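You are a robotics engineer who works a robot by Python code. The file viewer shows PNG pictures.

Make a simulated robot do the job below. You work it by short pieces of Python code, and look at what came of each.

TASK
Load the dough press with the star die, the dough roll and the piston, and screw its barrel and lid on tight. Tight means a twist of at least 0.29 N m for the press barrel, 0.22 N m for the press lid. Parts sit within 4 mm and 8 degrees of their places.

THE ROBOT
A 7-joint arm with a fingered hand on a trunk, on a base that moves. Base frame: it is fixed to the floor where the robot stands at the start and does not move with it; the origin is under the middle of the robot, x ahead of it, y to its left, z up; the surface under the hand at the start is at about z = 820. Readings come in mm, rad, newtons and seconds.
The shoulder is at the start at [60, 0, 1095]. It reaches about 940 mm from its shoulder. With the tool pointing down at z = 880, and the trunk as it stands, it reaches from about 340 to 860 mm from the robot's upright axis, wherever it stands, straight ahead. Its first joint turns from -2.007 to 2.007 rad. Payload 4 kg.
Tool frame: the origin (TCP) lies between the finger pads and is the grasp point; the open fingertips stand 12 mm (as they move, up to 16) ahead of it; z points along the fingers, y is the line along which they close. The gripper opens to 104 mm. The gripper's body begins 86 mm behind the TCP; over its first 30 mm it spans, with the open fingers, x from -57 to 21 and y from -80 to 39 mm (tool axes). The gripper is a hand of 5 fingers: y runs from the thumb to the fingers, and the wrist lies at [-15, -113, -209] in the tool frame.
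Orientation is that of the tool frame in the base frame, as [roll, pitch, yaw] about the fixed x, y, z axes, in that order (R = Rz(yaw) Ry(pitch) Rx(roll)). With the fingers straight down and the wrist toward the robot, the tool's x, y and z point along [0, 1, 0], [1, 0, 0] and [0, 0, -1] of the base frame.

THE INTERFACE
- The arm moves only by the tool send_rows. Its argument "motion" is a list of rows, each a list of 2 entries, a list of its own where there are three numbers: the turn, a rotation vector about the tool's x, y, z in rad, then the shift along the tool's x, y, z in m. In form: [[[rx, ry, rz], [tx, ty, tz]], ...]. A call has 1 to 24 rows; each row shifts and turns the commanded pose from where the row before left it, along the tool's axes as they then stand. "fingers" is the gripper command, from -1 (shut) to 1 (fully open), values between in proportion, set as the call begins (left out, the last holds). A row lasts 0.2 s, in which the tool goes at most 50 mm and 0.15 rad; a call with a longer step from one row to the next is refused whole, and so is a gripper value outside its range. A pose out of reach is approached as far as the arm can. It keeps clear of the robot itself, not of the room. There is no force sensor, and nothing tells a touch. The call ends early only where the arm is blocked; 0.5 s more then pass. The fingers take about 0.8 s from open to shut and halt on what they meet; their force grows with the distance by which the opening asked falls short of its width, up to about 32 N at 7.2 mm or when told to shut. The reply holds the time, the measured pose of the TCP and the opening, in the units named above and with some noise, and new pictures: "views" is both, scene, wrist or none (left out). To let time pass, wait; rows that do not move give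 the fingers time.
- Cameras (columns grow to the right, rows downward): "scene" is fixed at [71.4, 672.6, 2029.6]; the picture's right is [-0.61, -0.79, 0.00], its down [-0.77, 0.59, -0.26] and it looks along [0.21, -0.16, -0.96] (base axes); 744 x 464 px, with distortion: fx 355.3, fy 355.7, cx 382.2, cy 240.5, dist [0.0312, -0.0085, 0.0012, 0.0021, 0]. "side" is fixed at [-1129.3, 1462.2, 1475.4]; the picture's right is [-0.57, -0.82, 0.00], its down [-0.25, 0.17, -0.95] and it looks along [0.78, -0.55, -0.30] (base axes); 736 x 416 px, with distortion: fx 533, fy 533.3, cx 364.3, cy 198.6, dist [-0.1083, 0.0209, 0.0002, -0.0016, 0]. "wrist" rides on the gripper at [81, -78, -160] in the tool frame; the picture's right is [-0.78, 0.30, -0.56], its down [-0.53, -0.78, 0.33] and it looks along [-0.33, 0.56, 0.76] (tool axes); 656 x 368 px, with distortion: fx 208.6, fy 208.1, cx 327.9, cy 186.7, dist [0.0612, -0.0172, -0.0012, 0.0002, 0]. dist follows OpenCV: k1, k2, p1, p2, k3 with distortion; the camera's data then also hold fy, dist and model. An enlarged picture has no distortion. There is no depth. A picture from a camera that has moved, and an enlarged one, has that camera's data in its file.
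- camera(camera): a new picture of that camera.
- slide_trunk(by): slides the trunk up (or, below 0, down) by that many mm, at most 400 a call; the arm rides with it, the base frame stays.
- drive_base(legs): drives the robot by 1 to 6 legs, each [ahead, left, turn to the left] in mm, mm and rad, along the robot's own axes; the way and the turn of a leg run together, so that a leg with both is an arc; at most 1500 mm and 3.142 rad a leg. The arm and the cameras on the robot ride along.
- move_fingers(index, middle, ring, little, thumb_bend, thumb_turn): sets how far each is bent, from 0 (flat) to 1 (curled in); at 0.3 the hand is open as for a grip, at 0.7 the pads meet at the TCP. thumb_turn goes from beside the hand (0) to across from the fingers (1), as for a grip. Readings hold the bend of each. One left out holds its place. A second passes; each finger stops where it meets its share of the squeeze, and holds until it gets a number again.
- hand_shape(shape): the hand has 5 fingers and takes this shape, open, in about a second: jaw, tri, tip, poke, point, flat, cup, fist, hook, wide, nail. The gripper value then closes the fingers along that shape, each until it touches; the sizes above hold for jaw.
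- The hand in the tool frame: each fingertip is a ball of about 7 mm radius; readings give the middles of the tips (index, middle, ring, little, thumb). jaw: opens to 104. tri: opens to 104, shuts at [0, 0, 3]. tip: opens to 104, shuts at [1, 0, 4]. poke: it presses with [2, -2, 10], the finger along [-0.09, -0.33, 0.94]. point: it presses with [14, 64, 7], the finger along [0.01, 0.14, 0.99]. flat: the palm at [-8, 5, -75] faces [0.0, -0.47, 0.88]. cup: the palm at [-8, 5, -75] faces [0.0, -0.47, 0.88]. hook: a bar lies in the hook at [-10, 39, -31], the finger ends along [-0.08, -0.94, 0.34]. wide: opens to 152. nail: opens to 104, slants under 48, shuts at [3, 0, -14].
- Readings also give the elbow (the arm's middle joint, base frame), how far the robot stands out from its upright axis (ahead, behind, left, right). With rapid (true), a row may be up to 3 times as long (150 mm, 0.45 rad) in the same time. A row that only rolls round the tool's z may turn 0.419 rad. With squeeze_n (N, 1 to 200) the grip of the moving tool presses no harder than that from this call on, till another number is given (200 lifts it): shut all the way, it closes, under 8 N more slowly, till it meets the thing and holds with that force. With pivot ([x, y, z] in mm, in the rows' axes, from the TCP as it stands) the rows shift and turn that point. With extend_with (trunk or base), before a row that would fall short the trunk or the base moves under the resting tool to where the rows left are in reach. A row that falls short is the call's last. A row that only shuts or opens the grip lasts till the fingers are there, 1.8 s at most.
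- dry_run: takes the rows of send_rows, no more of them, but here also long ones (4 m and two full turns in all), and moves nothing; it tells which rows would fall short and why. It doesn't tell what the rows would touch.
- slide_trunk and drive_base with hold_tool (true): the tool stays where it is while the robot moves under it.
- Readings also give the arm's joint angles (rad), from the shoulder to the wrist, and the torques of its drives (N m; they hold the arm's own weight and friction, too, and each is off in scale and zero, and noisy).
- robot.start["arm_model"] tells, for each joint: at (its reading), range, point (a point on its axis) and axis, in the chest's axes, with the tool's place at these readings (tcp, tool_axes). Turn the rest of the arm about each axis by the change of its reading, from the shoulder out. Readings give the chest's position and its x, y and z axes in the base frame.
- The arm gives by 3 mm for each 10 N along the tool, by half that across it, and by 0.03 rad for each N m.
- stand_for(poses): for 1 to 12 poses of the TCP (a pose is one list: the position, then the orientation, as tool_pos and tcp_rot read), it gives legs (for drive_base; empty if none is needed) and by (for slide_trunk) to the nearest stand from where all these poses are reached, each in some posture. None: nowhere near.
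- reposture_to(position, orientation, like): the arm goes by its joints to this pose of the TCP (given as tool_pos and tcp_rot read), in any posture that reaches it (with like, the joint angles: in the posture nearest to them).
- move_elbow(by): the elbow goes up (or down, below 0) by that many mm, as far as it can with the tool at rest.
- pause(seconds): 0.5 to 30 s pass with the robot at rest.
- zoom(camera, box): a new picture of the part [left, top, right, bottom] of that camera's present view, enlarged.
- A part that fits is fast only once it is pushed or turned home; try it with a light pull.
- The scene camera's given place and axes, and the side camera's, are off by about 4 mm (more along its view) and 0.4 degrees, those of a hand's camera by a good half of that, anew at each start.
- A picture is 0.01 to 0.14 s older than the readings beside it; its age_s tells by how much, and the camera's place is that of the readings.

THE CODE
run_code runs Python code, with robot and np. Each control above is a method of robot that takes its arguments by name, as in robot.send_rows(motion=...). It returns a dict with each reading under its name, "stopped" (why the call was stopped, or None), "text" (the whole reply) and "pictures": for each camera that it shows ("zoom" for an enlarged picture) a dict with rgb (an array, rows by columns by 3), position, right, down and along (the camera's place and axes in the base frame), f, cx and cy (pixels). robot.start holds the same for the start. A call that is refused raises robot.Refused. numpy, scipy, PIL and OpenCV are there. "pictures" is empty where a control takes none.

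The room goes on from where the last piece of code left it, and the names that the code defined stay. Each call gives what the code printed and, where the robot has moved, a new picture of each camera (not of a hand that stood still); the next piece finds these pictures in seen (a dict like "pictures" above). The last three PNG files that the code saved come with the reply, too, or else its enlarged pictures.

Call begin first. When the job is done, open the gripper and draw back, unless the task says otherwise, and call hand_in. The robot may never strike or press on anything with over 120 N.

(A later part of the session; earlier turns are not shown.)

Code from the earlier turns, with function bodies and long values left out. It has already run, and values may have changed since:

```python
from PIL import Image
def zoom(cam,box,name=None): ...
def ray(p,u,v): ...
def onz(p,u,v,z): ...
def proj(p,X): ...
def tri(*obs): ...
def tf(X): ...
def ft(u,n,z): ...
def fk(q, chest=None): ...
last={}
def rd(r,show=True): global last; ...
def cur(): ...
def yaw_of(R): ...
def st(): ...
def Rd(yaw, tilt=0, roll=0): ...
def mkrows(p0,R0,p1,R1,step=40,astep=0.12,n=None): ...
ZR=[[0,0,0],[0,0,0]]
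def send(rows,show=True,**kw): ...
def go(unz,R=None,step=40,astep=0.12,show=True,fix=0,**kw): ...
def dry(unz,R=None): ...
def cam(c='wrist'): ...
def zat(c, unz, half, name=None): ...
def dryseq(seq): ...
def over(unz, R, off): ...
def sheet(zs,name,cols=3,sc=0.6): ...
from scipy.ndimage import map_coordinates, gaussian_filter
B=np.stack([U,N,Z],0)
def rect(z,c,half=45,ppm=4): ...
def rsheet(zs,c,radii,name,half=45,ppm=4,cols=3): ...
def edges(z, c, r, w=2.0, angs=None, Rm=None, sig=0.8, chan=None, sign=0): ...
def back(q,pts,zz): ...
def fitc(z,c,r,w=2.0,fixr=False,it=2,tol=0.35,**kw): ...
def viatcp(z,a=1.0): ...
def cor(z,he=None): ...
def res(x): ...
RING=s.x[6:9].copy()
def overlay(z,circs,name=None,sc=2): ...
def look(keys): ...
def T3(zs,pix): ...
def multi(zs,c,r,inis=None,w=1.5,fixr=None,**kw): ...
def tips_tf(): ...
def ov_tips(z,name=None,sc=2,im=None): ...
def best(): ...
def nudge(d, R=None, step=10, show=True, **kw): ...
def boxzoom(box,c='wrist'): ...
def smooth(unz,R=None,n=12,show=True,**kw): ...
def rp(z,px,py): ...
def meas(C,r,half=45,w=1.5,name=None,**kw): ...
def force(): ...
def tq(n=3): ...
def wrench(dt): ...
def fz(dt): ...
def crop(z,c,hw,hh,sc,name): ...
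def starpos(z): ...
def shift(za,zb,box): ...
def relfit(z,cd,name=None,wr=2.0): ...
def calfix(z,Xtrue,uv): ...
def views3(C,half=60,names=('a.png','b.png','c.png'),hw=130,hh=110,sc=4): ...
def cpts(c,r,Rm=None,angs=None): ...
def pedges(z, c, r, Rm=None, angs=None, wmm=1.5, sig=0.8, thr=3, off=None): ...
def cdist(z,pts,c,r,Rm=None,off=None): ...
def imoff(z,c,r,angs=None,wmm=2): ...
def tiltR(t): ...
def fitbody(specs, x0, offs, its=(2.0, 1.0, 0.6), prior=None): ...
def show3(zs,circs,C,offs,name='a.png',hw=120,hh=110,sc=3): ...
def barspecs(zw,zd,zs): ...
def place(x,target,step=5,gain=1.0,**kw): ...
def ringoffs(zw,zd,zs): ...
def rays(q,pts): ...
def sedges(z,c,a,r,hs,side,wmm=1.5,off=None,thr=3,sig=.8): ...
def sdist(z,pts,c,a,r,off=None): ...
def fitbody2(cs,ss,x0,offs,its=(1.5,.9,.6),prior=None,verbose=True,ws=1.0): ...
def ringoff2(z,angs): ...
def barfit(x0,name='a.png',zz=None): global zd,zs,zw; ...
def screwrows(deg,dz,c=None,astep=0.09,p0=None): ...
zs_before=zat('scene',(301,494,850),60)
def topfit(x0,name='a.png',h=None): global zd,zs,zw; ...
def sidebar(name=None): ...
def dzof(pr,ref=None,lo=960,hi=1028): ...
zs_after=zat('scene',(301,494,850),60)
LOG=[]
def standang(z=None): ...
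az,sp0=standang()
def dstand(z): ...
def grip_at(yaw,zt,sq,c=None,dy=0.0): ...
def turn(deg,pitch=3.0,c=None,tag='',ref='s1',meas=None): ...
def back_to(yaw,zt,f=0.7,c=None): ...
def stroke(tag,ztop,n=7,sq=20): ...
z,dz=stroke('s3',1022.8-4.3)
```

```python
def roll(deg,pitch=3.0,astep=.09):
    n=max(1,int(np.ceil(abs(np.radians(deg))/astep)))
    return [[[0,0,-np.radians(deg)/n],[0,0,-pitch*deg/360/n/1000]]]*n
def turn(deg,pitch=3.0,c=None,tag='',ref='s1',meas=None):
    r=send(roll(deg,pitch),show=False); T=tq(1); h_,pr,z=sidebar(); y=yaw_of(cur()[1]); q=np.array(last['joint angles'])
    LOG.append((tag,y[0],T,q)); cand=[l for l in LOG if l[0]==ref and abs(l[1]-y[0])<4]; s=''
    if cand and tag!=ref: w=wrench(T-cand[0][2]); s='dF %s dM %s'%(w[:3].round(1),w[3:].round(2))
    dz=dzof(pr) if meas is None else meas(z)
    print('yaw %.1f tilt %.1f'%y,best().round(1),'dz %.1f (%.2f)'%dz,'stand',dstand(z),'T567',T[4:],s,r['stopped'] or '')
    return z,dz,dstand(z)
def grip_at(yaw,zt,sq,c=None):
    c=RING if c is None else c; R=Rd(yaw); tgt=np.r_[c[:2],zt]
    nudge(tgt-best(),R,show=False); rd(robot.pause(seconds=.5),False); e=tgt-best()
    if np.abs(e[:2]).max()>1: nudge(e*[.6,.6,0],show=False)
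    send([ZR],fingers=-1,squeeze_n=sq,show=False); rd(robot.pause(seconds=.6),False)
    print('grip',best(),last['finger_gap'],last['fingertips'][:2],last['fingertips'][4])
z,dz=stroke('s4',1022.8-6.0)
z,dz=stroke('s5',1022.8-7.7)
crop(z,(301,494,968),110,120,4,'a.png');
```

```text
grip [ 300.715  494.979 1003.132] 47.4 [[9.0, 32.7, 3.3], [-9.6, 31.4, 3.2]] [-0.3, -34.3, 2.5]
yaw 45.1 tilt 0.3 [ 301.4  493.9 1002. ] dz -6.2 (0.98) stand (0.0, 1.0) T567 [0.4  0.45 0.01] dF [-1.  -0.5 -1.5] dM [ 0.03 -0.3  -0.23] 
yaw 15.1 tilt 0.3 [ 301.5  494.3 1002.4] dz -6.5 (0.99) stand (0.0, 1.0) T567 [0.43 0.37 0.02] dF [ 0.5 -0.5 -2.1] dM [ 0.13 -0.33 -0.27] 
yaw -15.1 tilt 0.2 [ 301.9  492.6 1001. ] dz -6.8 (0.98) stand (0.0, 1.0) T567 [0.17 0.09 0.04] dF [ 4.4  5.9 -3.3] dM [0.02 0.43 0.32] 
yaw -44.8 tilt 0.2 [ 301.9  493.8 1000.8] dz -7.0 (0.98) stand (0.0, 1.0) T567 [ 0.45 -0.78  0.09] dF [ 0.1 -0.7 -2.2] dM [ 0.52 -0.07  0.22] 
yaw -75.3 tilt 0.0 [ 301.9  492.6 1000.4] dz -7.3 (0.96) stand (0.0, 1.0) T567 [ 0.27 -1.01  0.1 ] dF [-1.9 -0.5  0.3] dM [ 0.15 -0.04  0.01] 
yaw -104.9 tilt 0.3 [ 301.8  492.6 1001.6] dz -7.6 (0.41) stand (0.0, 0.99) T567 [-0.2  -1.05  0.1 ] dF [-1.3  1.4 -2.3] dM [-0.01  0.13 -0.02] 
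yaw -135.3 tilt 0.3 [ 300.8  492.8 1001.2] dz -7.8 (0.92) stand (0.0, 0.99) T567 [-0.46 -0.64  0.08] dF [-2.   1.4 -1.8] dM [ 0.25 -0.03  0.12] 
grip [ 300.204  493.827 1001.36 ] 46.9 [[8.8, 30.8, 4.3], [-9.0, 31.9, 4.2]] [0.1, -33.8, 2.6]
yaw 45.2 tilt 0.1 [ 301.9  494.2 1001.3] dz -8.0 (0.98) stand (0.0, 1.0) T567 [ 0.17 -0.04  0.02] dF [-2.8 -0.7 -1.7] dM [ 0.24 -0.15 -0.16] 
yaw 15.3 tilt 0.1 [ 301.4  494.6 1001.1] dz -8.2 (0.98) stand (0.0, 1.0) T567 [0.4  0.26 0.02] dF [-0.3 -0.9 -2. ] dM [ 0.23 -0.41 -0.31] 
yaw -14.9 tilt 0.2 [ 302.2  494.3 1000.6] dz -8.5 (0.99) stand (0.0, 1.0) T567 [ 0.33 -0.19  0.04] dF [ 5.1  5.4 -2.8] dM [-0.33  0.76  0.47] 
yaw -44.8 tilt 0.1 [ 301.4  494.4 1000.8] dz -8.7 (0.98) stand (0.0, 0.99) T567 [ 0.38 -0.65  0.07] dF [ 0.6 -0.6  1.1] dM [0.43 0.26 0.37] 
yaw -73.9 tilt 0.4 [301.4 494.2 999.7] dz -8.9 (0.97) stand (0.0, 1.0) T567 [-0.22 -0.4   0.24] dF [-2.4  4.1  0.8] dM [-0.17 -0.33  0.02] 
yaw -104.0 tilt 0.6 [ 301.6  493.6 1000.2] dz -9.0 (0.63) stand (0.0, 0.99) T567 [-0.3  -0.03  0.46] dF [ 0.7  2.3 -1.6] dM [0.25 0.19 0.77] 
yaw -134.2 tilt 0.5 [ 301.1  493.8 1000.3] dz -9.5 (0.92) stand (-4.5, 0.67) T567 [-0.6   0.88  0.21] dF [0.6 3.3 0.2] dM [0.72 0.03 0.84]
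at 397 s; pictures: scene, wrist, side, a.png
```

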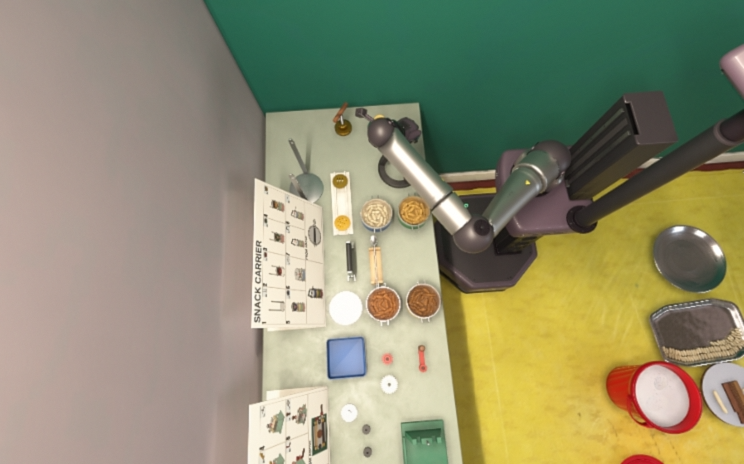

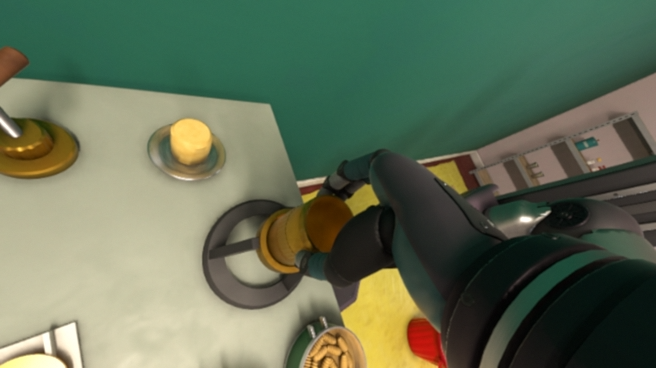

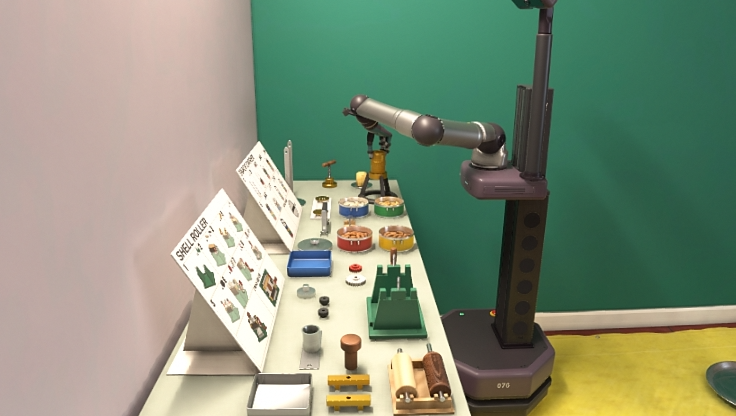

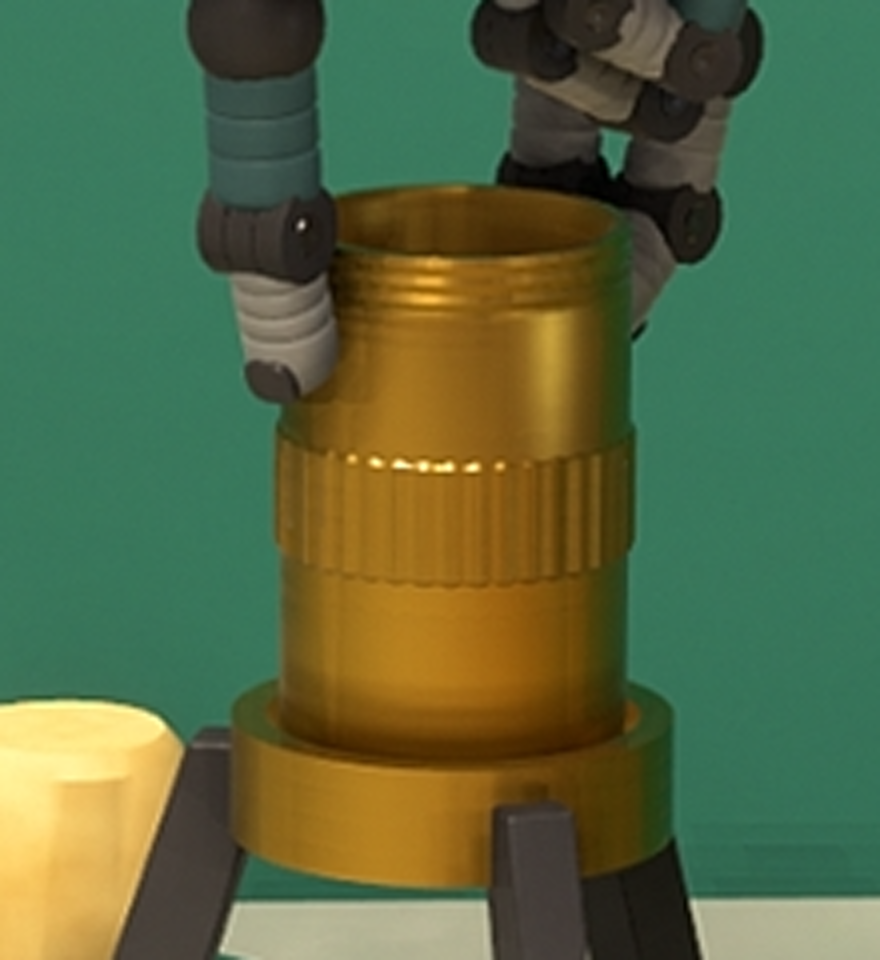

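```python
send([ZR],fingers=0.75,show=False); nudge((0,0,50),step=15,show=False)
go((301.3,493.6,1065),Rd(-60),show=False); BT=np.array([300,492,1013.5])
vt=[]
for yaw,off in [(-60,(20,0,50)),(0,(20,0,50)),(50,(20,0,50)),(0,(75,-70,45))]:
    R=Rd(yaw); go(over(BT,R,off),R,show=False); rd(robot.pause(seconds=.5),False); vt.append(zat('wrist',BT,45))
rsheet(vt,BT,[26.1],'a.png',half=40,cols=2)
x=multi(vt,BT,26.1,w=2.5)
Image.fromarray(vt[-1]['rgb']).save('b.png'); zs_after=zat('scene',(301,494,850),60); sheet([zs_before,zs_after],'c.png',2,1)
```

```text
[ 299.163  491.747 1013.5  ] 27.15 68 0.145
   [ 299.76   491.923 1013.5  ] 27.4 77 0.156
   [ 299.569  492.945 1013.5  ] 27.5 70 0.154
   [ 297.759  491.869 1013.5  ] 26.21 120 0.026
=> [ 298.987  491.83  1014.373   26.99 ] rms 0.8096631543543786
at 412 s; pictures: scene, wrist, side, a.png, b.png, c.png
```

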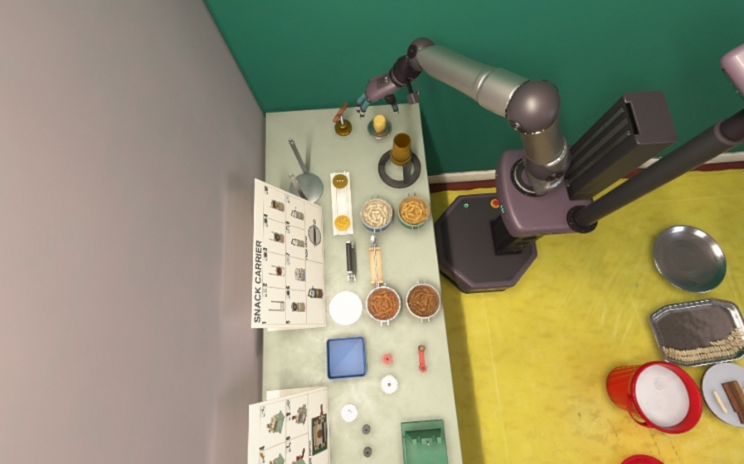

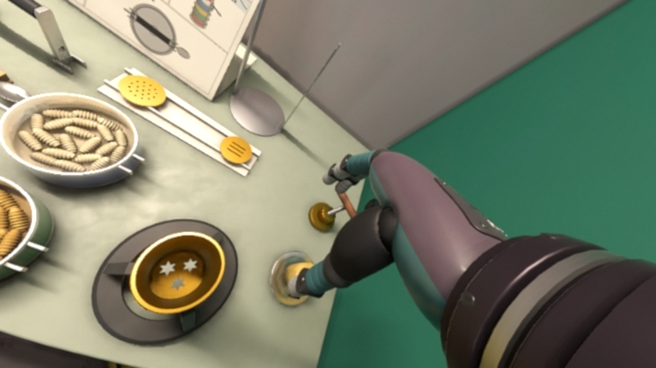

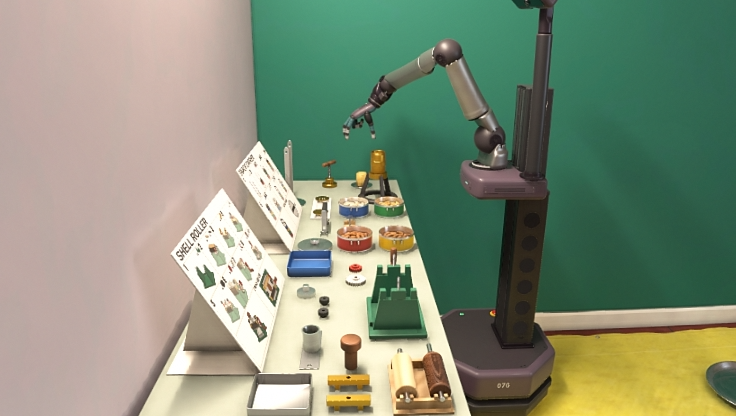

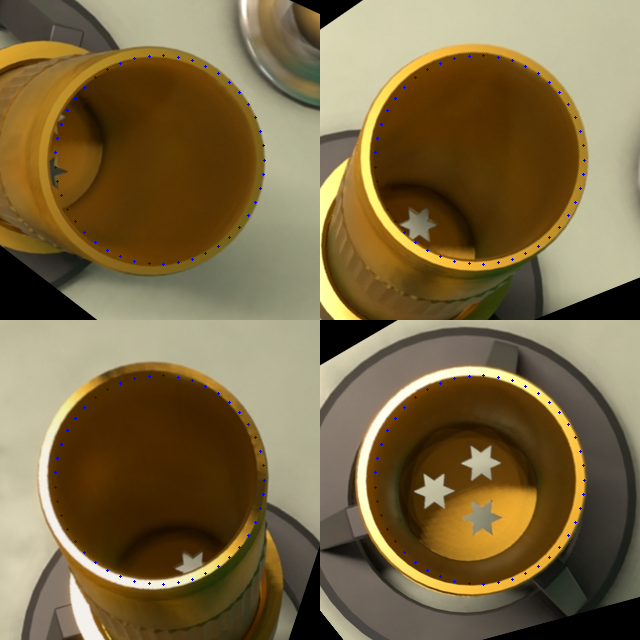

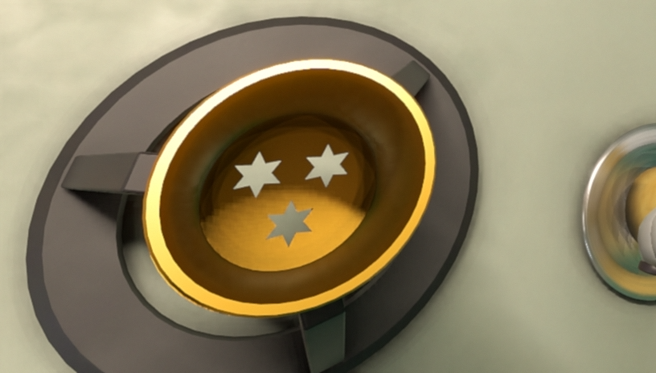

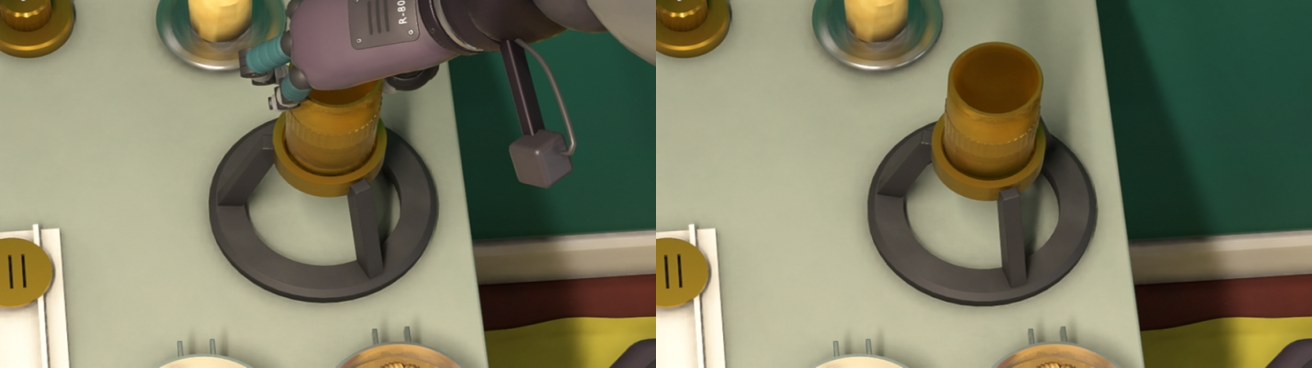

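```python
x=multi(vt,np.array([298.8,491.8,1013.5]),26.2,[(-.5,-.3),(.2,1),(-.5,1.5),(-1,0)],w=.9)
zw,zd,zs=views3((299,492,965),70,(None,None,None))
cr,rr,p1,s1=fitc(zs,RING+[-2,-1.5,0],37.05,1.5,fixr=True,angs=np.arange(70,290,3)); print('ring by scene',cr,len(p1),s1)
ct,rr,p1,s1=fitc(zs,x[:3],26.1,1.2); print('top by scene',ct,rr,len(p1),s1)
show3((zw,zd,zs),[(cr,37.05,None),(x[:3],26.1,None)],(301,494,965),{},'a.png',hw=90,hh=120)
BT=x[:3].copy()
DT=np.array([468,554,884.])
go((470,560,985),Rd(0)); rd(robot.pause(seconds=.5),False); vd=[zat('wrist',DT-[0,0,20],50),zat('scene',DT-[0,0,20],20),zat('side',DT-[0,0,20],20)]
show3((vd[0],vd[2],vd[1]),[(DT,19.5,None),(DT-[0,0,3],22.5,None),(DT-[0,0,58],22.5,None)],DT-[0,0,25],{},'b.png',hw=90,hh=90)
```

```text
[ 297.933  491.596 1013.5  ] 26.13 119 0.048
   [ 298.626  492.738 1013.5  ] 26.17 120 0.024
   [ 298.127  493.173 1013.5  ] 26.2 119 0.036
   [ 297.756  491.867 1013.5  ] 26.21 120 0.025
=> [ 297.855  492.021 1015.128   25.981] rms 0.37078317660616694
ring by scene [298.259 492.066 929.581] 64 0.09198398096887786
top by scene [ 297.192  492.177 1015.128] 25.928631115694223 86 0.14903504050932112
t 413.5 tcp(u,n,z) [469.051 561.1   983.2  ] yaw,tilt [0.32 0.15] gap 90.0 stopped None
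   q [0.176, 0.763, -0.855, 1.564, 1.363, 0.977, -1.574] elbow [ 196.  327. 1349.] chest [ 153.   31. 1097.]
at 414 s; pictures: scene, wrist, side, a.png, b.png
```

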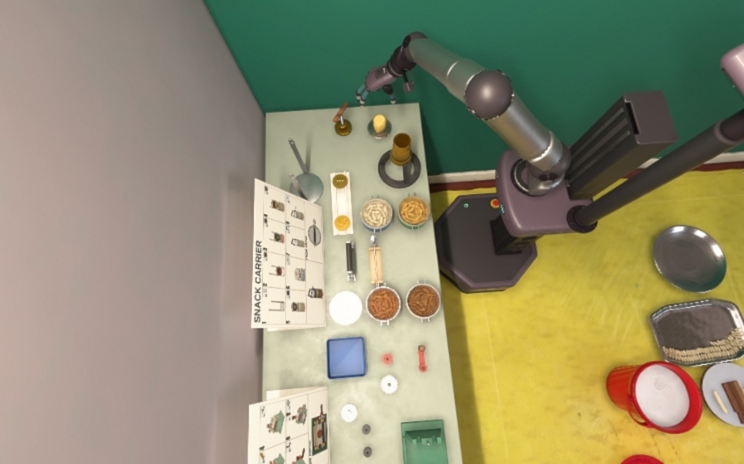

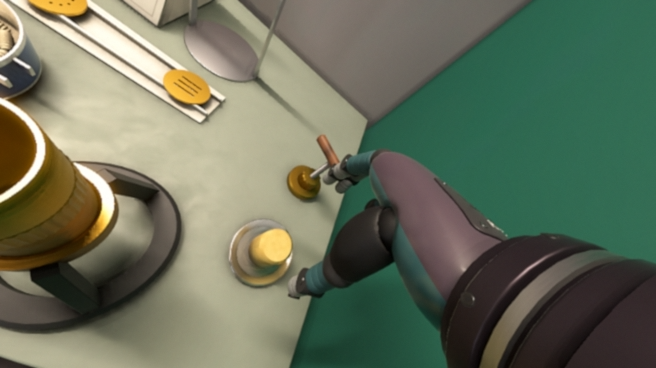

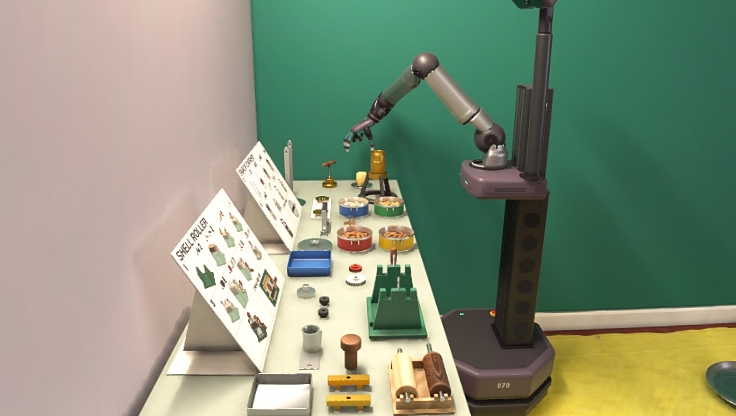

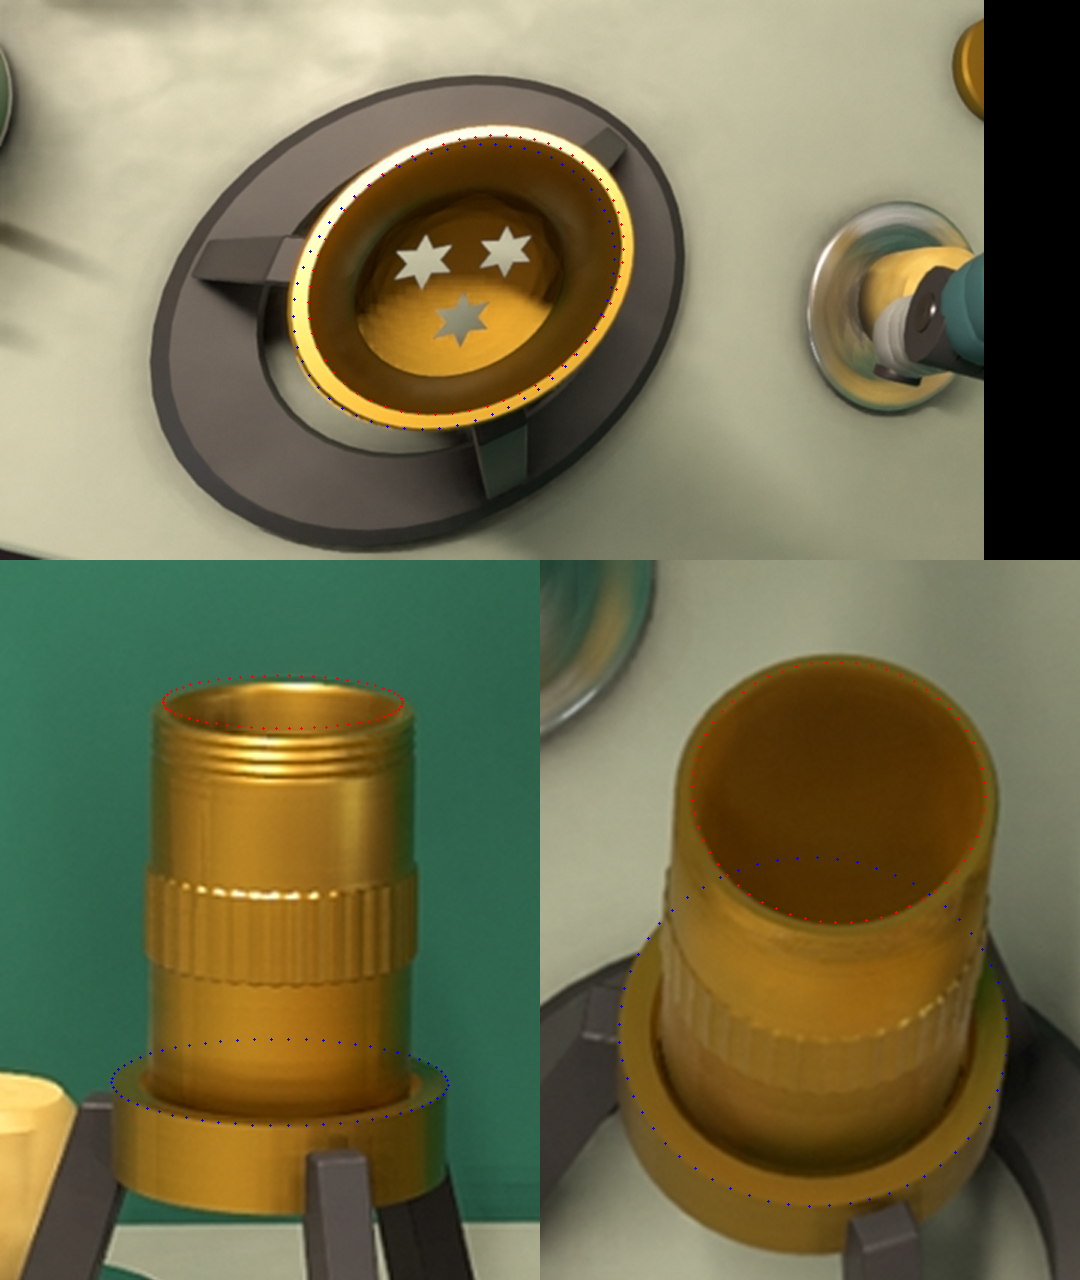

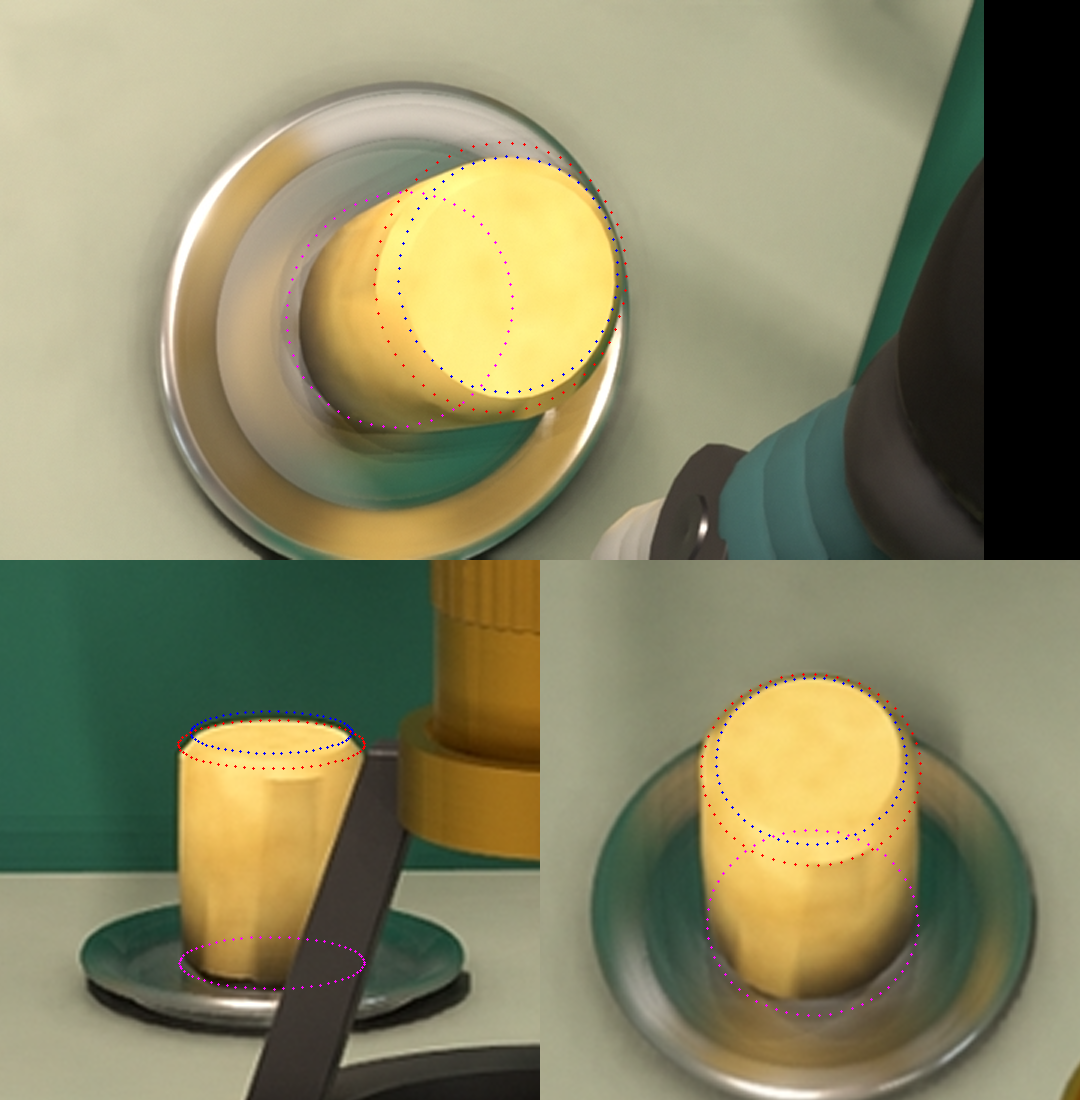

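```python
BT=np.array([298.1,492.1,1014.0]); RING0=RING.copy(); RING=np.array([298.2,492.1,929.6])
DT=np.array([469.5,554,882.5])
send([ZR],fingers=0.35,show=False)
go((469.5,553.5,905),Rd(0),step=25); rd(robot.pause(seconds=.5),False)
z=zat('wrist',DT-[0,0,10],50)
x=fitbody2([(z,0,19,np.arange(0,360,3))],[(z,np.arange(-50,-6,1.),22.3,sd) for sd in (1,-1)],[*DT,0,0],{},its=(2,1.2),prior=np.array([0,0,5,500,500.])); b=best(); print(b)
overlay(z,[(x[:3],19),(x[:3]-[0,0,3.5],22.3)],'a.png',1.5)
nudge(np.r_[x[0],x[1]-.6,877]-b,Rd(0),step=8); rd(robot.pause(seconds=.5),False); print(best())
zw,zd,zs=views3(DT-[0,0,10],50,(None,'b.png','c.png'),hw=110,hh=90)
```

```text
t 416.9 tcp(u,n,z) [469.32 553.61 904.3 ] yaw,tilt [-0.31  0.24] gap 68.8 stopped None
   q [0.225, 0.88, -0.773, 1.627, 1.541, 0.904, -1.765] elbow [ 214.  352. 1318.] chest [ 154.   31. 1096.]
fit [469.831 553.603 882.515] lean [1.302 1.26 ] [(98, 0.01), (43, 0.15), (44, 0.05)]
[468.44  553.161 906.054]
t 418.8 tcp(u,n,z) [471.538 553.516 876.4  ] yaw,tilt [0.14 0.24] gap 68.8 stopped None
   q [0.258, 0.93, -0.726, 1.623, 1.602, 0.885, -1.84] elbow [ 227.  363. 1304.] chest [ 154.   31. 1096.]
[470.396 553.362 876.207]
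at 419 s; pictures: scene, wrist, side, a.png, b.png, c.png
```

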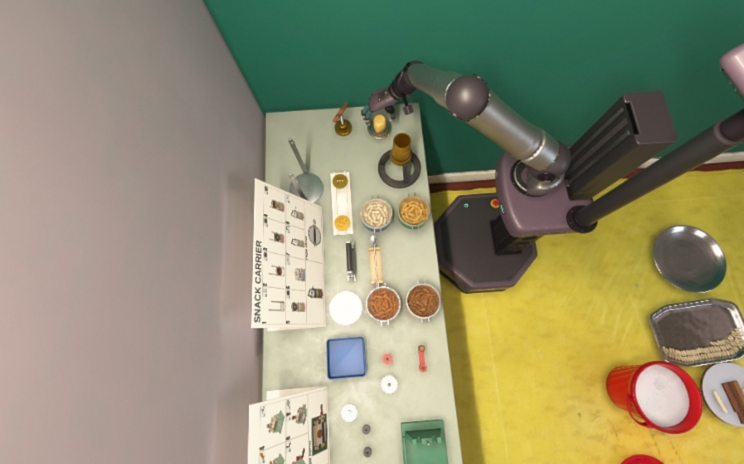

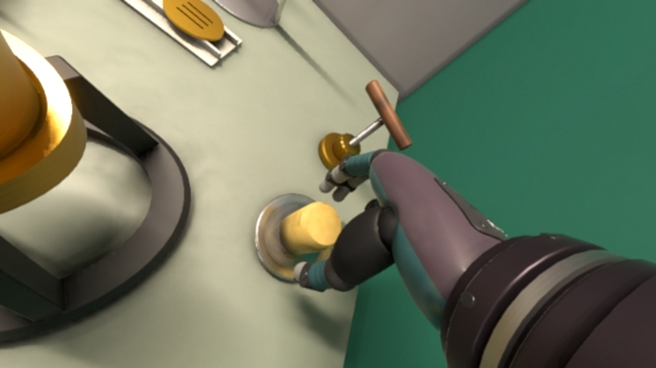

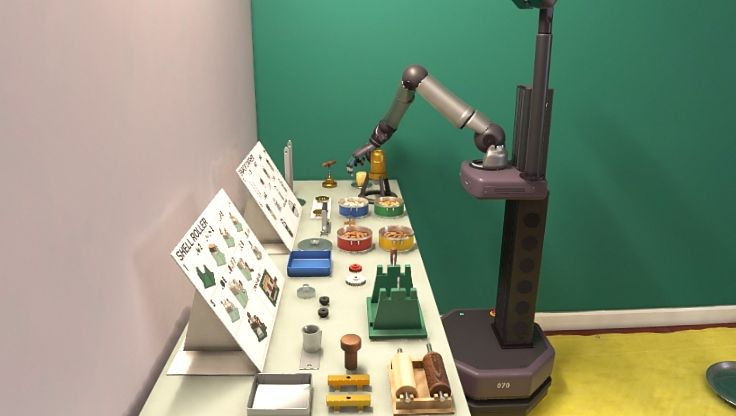

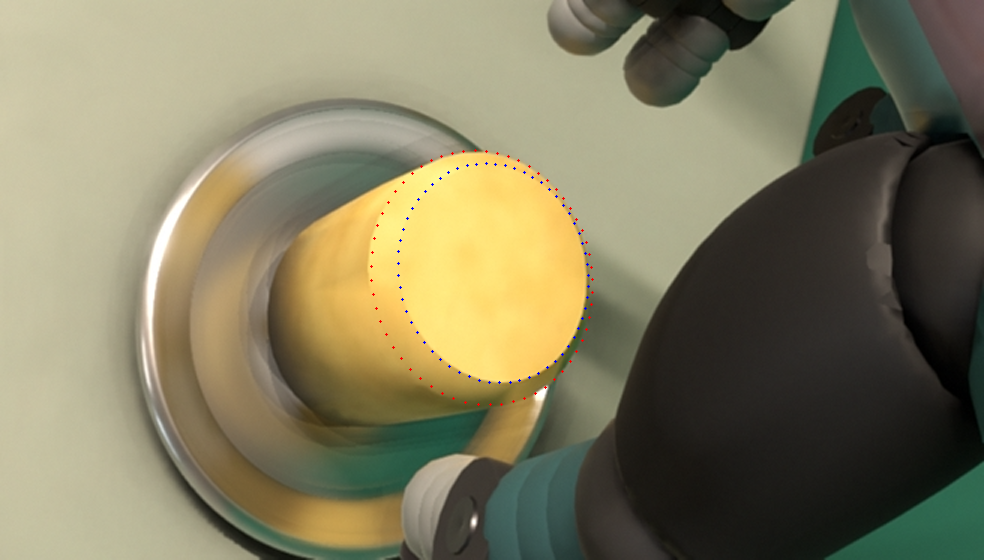

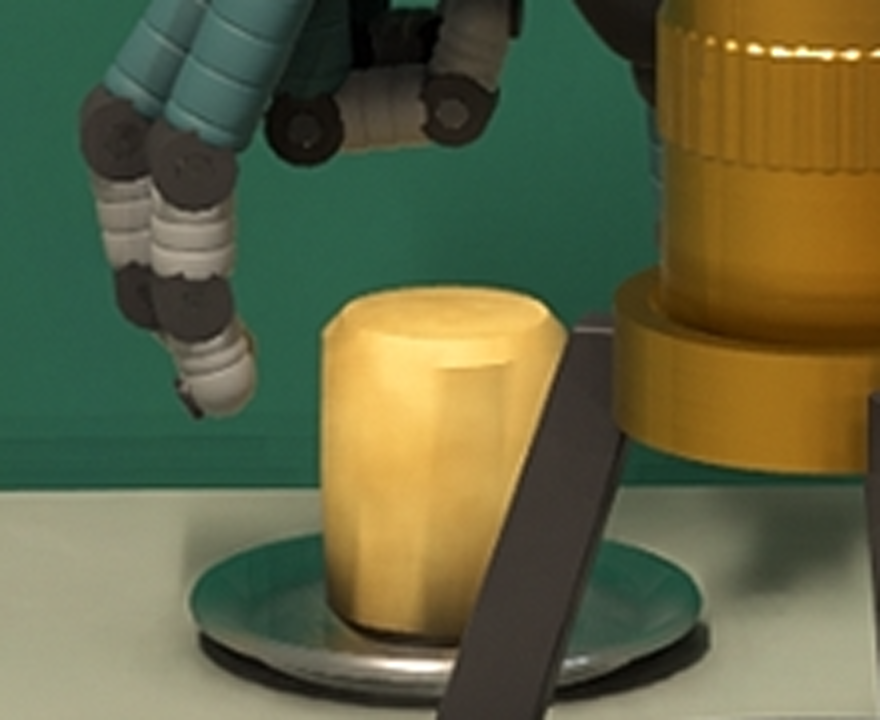

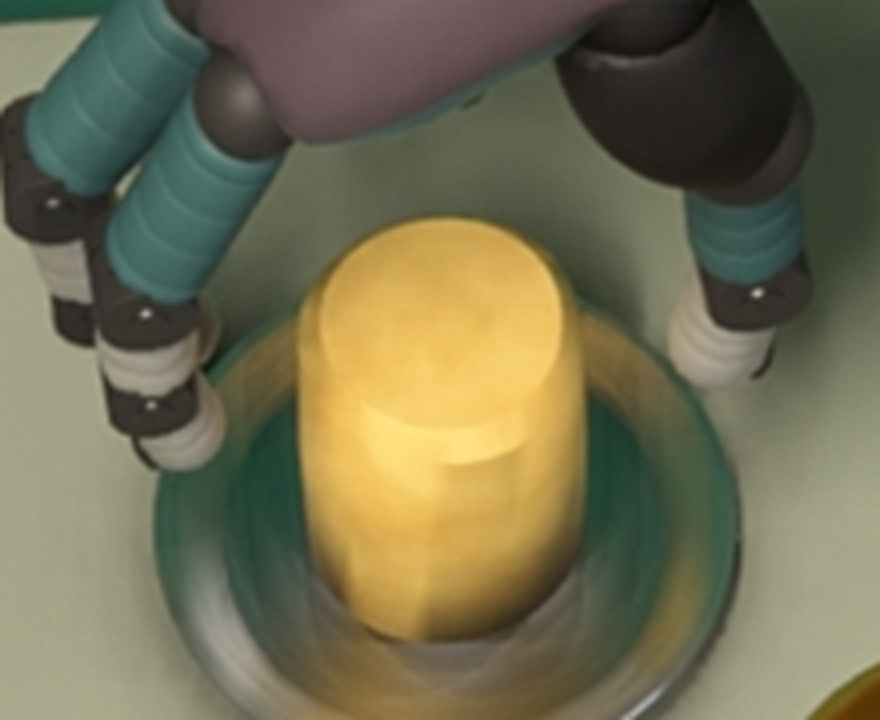

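```python
send([ZR],fingers=-1,squeeze_n=9); rd(robot.pause(seconds=1),True); print(last['fingertips'])
nudge((0,0,14),step=4); rd(robot.pause(seconds=.5),False)
bx=[260,185,375,265]; za=boxzoom(bx)
smooth((465,554,895),n=3,show=False); smooth((470,554,888),n=3,show=False); rd(robot.pause(seconds=2),True); zb=boxzoom(bx); print(last['fingertips'])
sheet([za,zb],'a.png',2,1); zd=zat('side',DT,20); crop(zd,DT,110,90,4,'b.png');
```

```text
t 421.3 tcp(u,n,z) [471.512 553.738 876.5  ] yaw,tilt [0.14 0.21] gap 38.3 stopped None
   q [0.258, 0.93, -0.726, 1.623, 1.602, 0.885, -1.838] elbow [ 225.  359. 1308.] chest [ 154.   31. 1096.]
t 422.3 tcp(u,n,z) [471.428 553.683 876.5  ] yaw,tilt [0.14 0.21] gap 37.9 stopped None
   q [0.258, 0.93, -0.726, 1.623, 1.604, 0.883, -1.84] elbow [ 225.  359. 1308.] chest [ 154.   31. 1096.]
[[8.7, 24.9, 4.3], [-8.6, 26.1, 3.9], [-25.2, -3.9, -66.1], [-37.5, -6.1, -69.9], [0.2, -29.1, 3.2]]
t 423.5 tcp(u,n,z) [470.4   553.244 890.9  ] yaw,tilt [0.14 0.11] gap 38.0 stopped None
   q [0.251, 0.901, -0.74, 1.625, 1.569, 0.892, -1.808] elbow [ 224.  359. 1310.] chest [ 154.   31. 1096.]
t 428.0 tcp(u,n,z) [471.101 554.905 888.4  ] yaw,tilt [0.14 0.15] gap 38.2 stopped None
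   q [0.253, 0.904, -0.735, 1.621, 1.569, 0.888, -1.806] elbow [ 223.  357. 1310.] chest [ 154.   31. 1096.]
[[8.7, 24.9, 4.3], [-9.3, 24.6, 4.0], [-25.2, -3.9, -66.1], [-37.5, -6.1, -69.9], [0.2, -29.1, 3.2]]
at 428 s; pictures: scene, wrist, side, a.png, b.png
```

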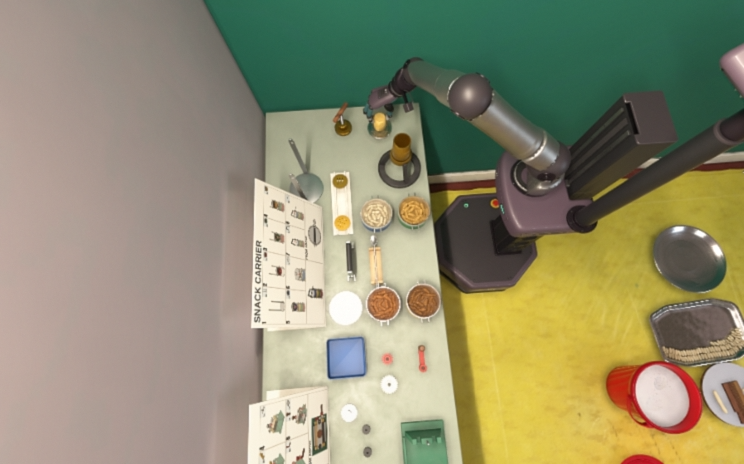

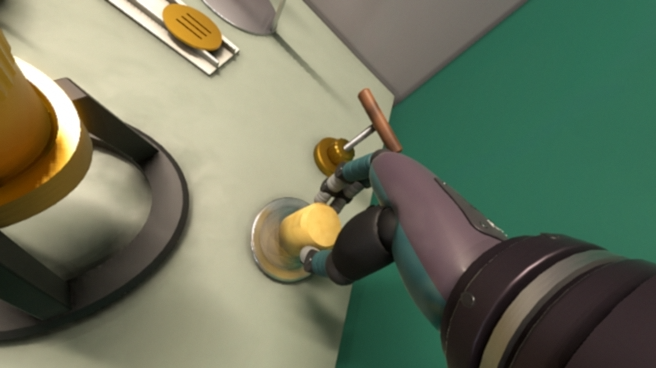

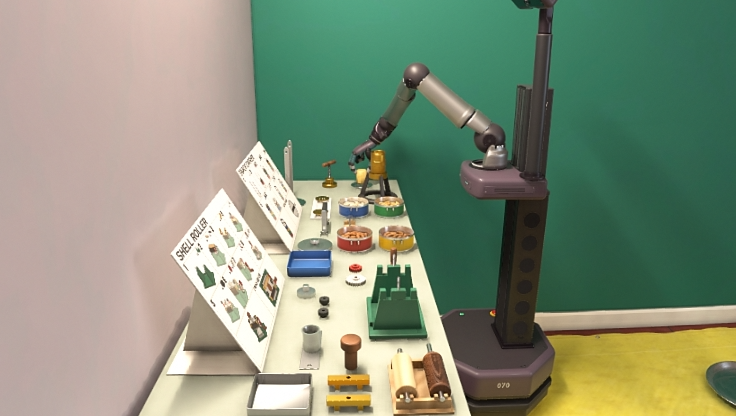

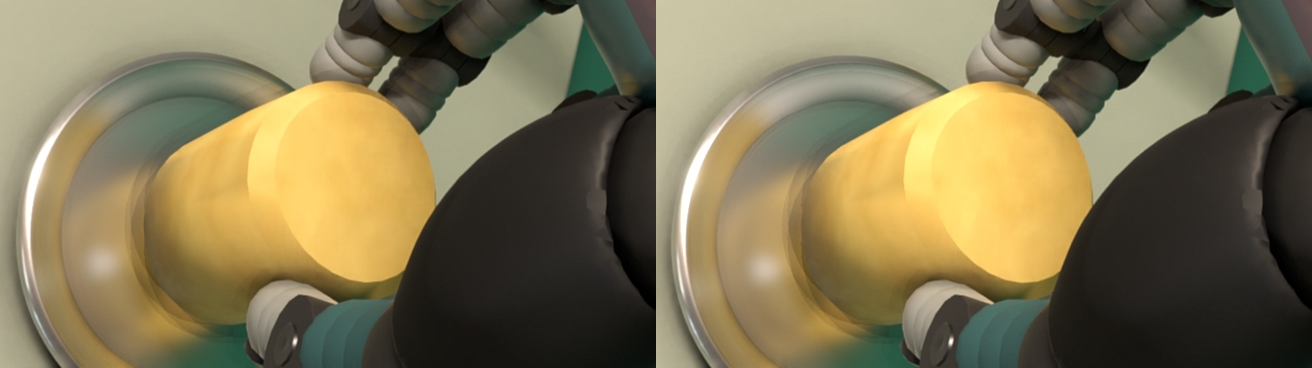

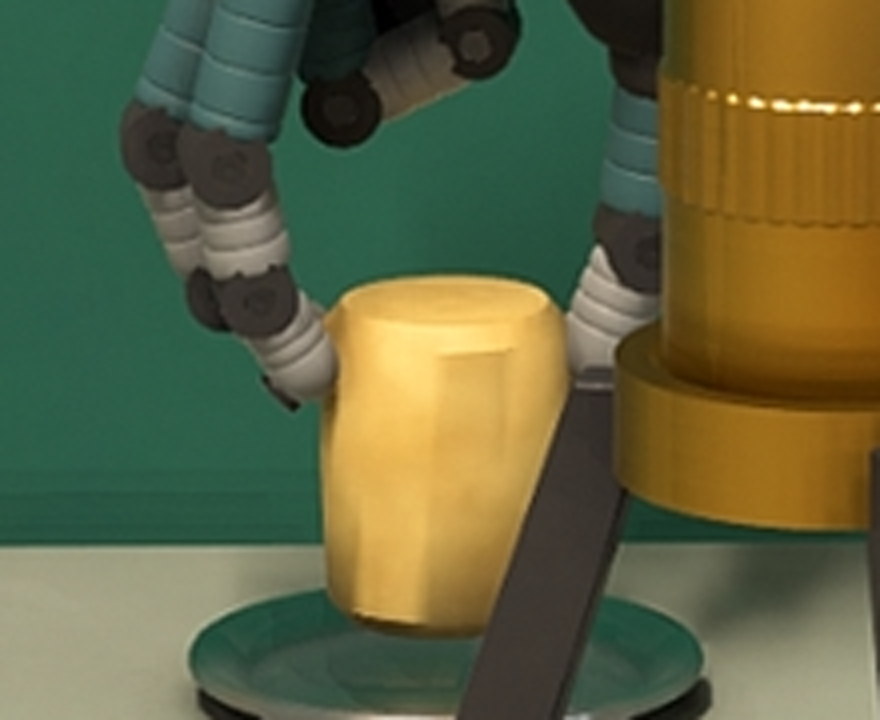

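```python
smooth((455,545,1082),Rd(0),n=12,show=False); smooth((298.8,493.5,1078),Rd(0),n=10); rd(robot.pause(seconds=.5),False); b=best(); print(b)
def doughfit(b,name='a.png'):
    global zw,zd,zs
    C=(298,492,b[2]-35); zw,zd,zs=views3(C,60,(None,None,None))
    offs={'wrist':imoff(zw,BT,28.6,np.arange(130,300,3)),'side':np.array([0,1.5]),'scene':np.array([0,0.])}; print(offs)
    hs_=np.arange(-50,-18,1.)
    x=fitbody2([(zw,0,19,np.arange(0,360,3))],[(z_,hs_,22.4,sd) for z_ in (zw,zd,zs) for sd in (1,-1)],[b[0]-.7,b[1]-1.2,b[2]+6,0,0],offs,its=(2.5,1.2),prior=np.array([0,0,1,0,0.])); Rm=tiltR(x[3:])
    show3((zw,zd,zs),[(BT,26.1,None),(x[:3],19,Rm),(x[:3]-Rm[:,2]*55,22.4,Rm)],C,offs,name,hw=90,hh=110); return x
x=doughfit(b)
```

```text
t 433.6 tcp(u,n,z) [ 297.761  493.512 1075.9  ] yaw,tilt [0.14 0.21] gap 39.1 stopped None
   q [-0.641, 0.152, -1.234, 1.99, 0.801, 0.674, -1.086] elbow [ 121.  131. 1439.] chest [ 153.   30. 1096.]
[ 298.728  493.181 1076.523]
{'wrist': array([-0.636,  1.702]), 'side': array([0. , 1.5]), 'scene': array([0., 0.])}
fit [ 298.707  492.521 1083.094] lean [-0.489  0.507] [(94, 0.01), (13, -0.44), (32, 0.03), (32, 0.19), (32, -0.03), (23, -0.29), (24, -0.15)]
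at 434 s; pictures: scene, wrist, side, a.png
```

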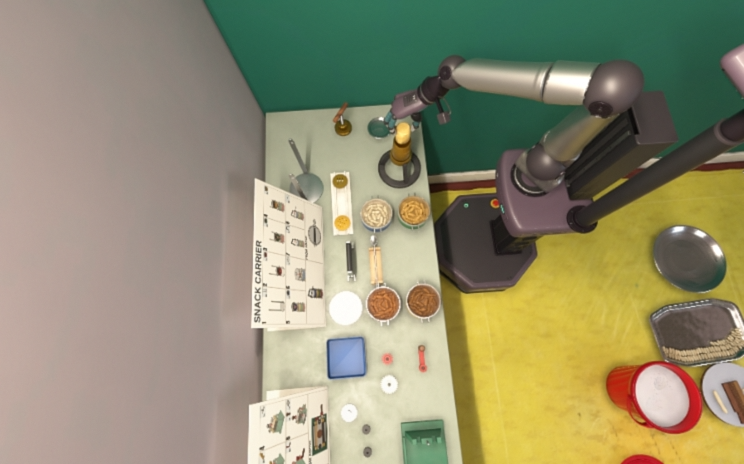

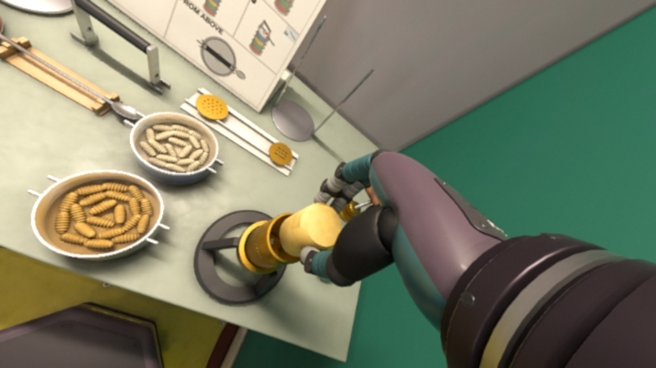

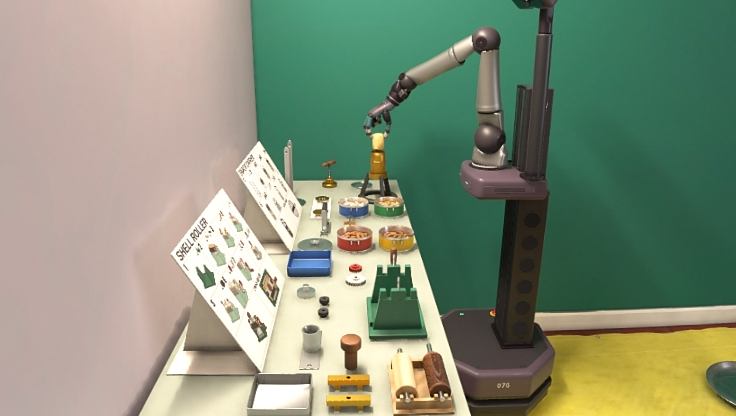

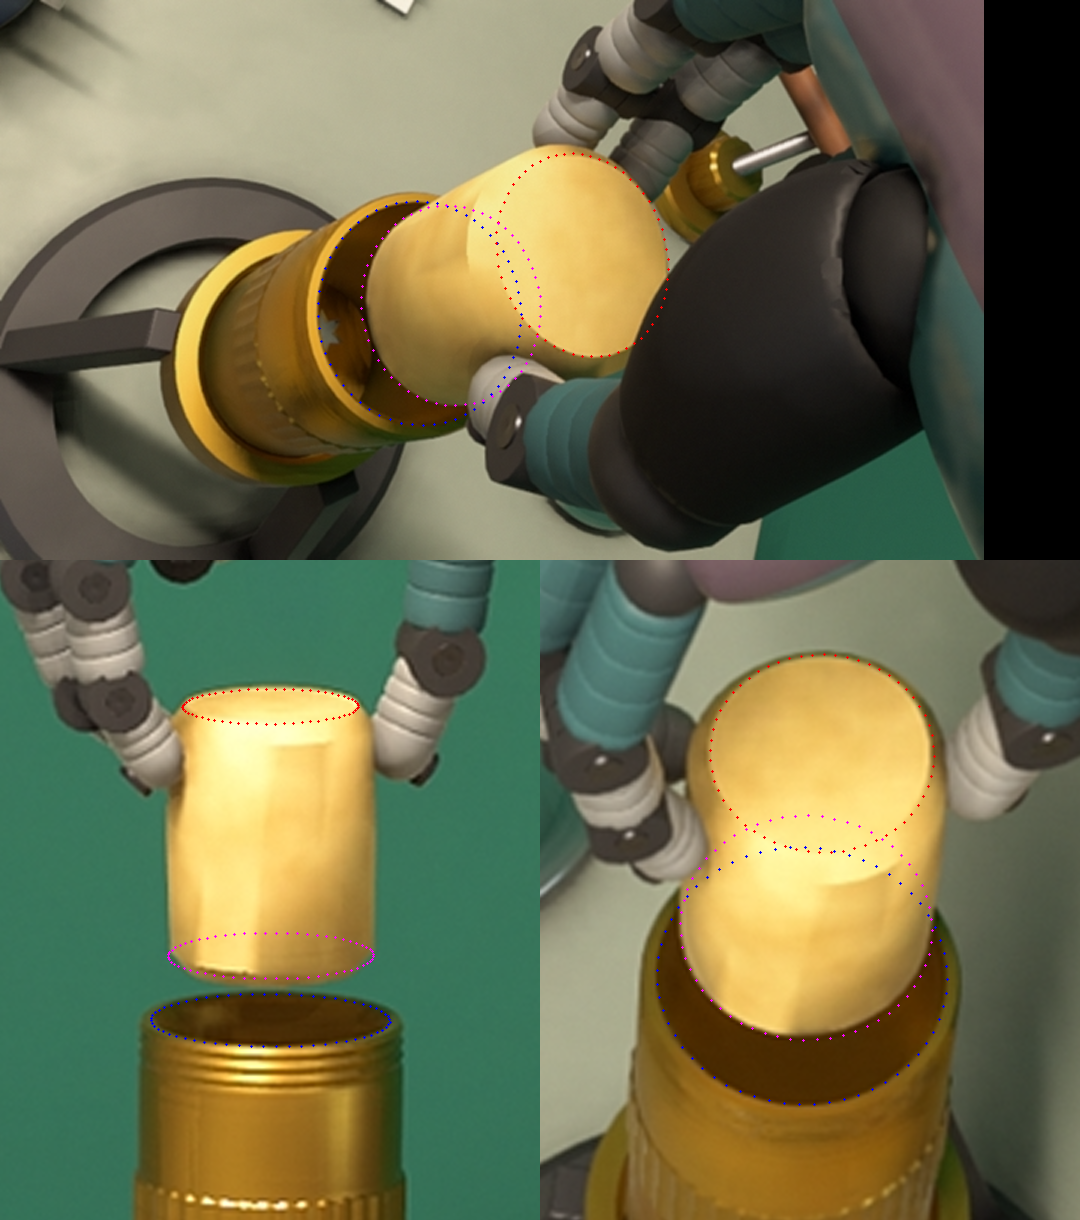

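```python
T0=tq(1); nudge((-1.3,-0.2,-25),step=7,show=False); print(fz(tq(1)-T0),best())
nudge((0,0,1027-best()[2]),step=6,show=False); print(fz(tq(1)-T0)); b=best(); print(b)
zw,zd,zs=views3((298,492,1020),45,('a.png','b.png','c.png'),hw=100,hh=80)
x=fitbody2([(zw,0,19,np.arange(0,360,3)),(zs,0,19,np.arange(0,360,3))],[],[b[0],b[1]-.6,b[2]+6.6,0,0],{'wrist':imoff(zw,BT,28.6,np.arange(130,250,3))},its=(2.5,1.2),prior=np.array([0,0,1,1000,1000.]))
```

```text
[ 1.412  4.014 -4.087] [ 298.704  492.695 1051.308]
[ 2.711  8.223 -8.539]
[ 297.264  493.206 1027.828]
fit [ 297.95   492.177 1034.021] lean [0.003 0.001] [(96, 0.19), (114, 0.12)]
at 439 s; pictures: scene, wrist, side, a.png, b.png, c.png
```

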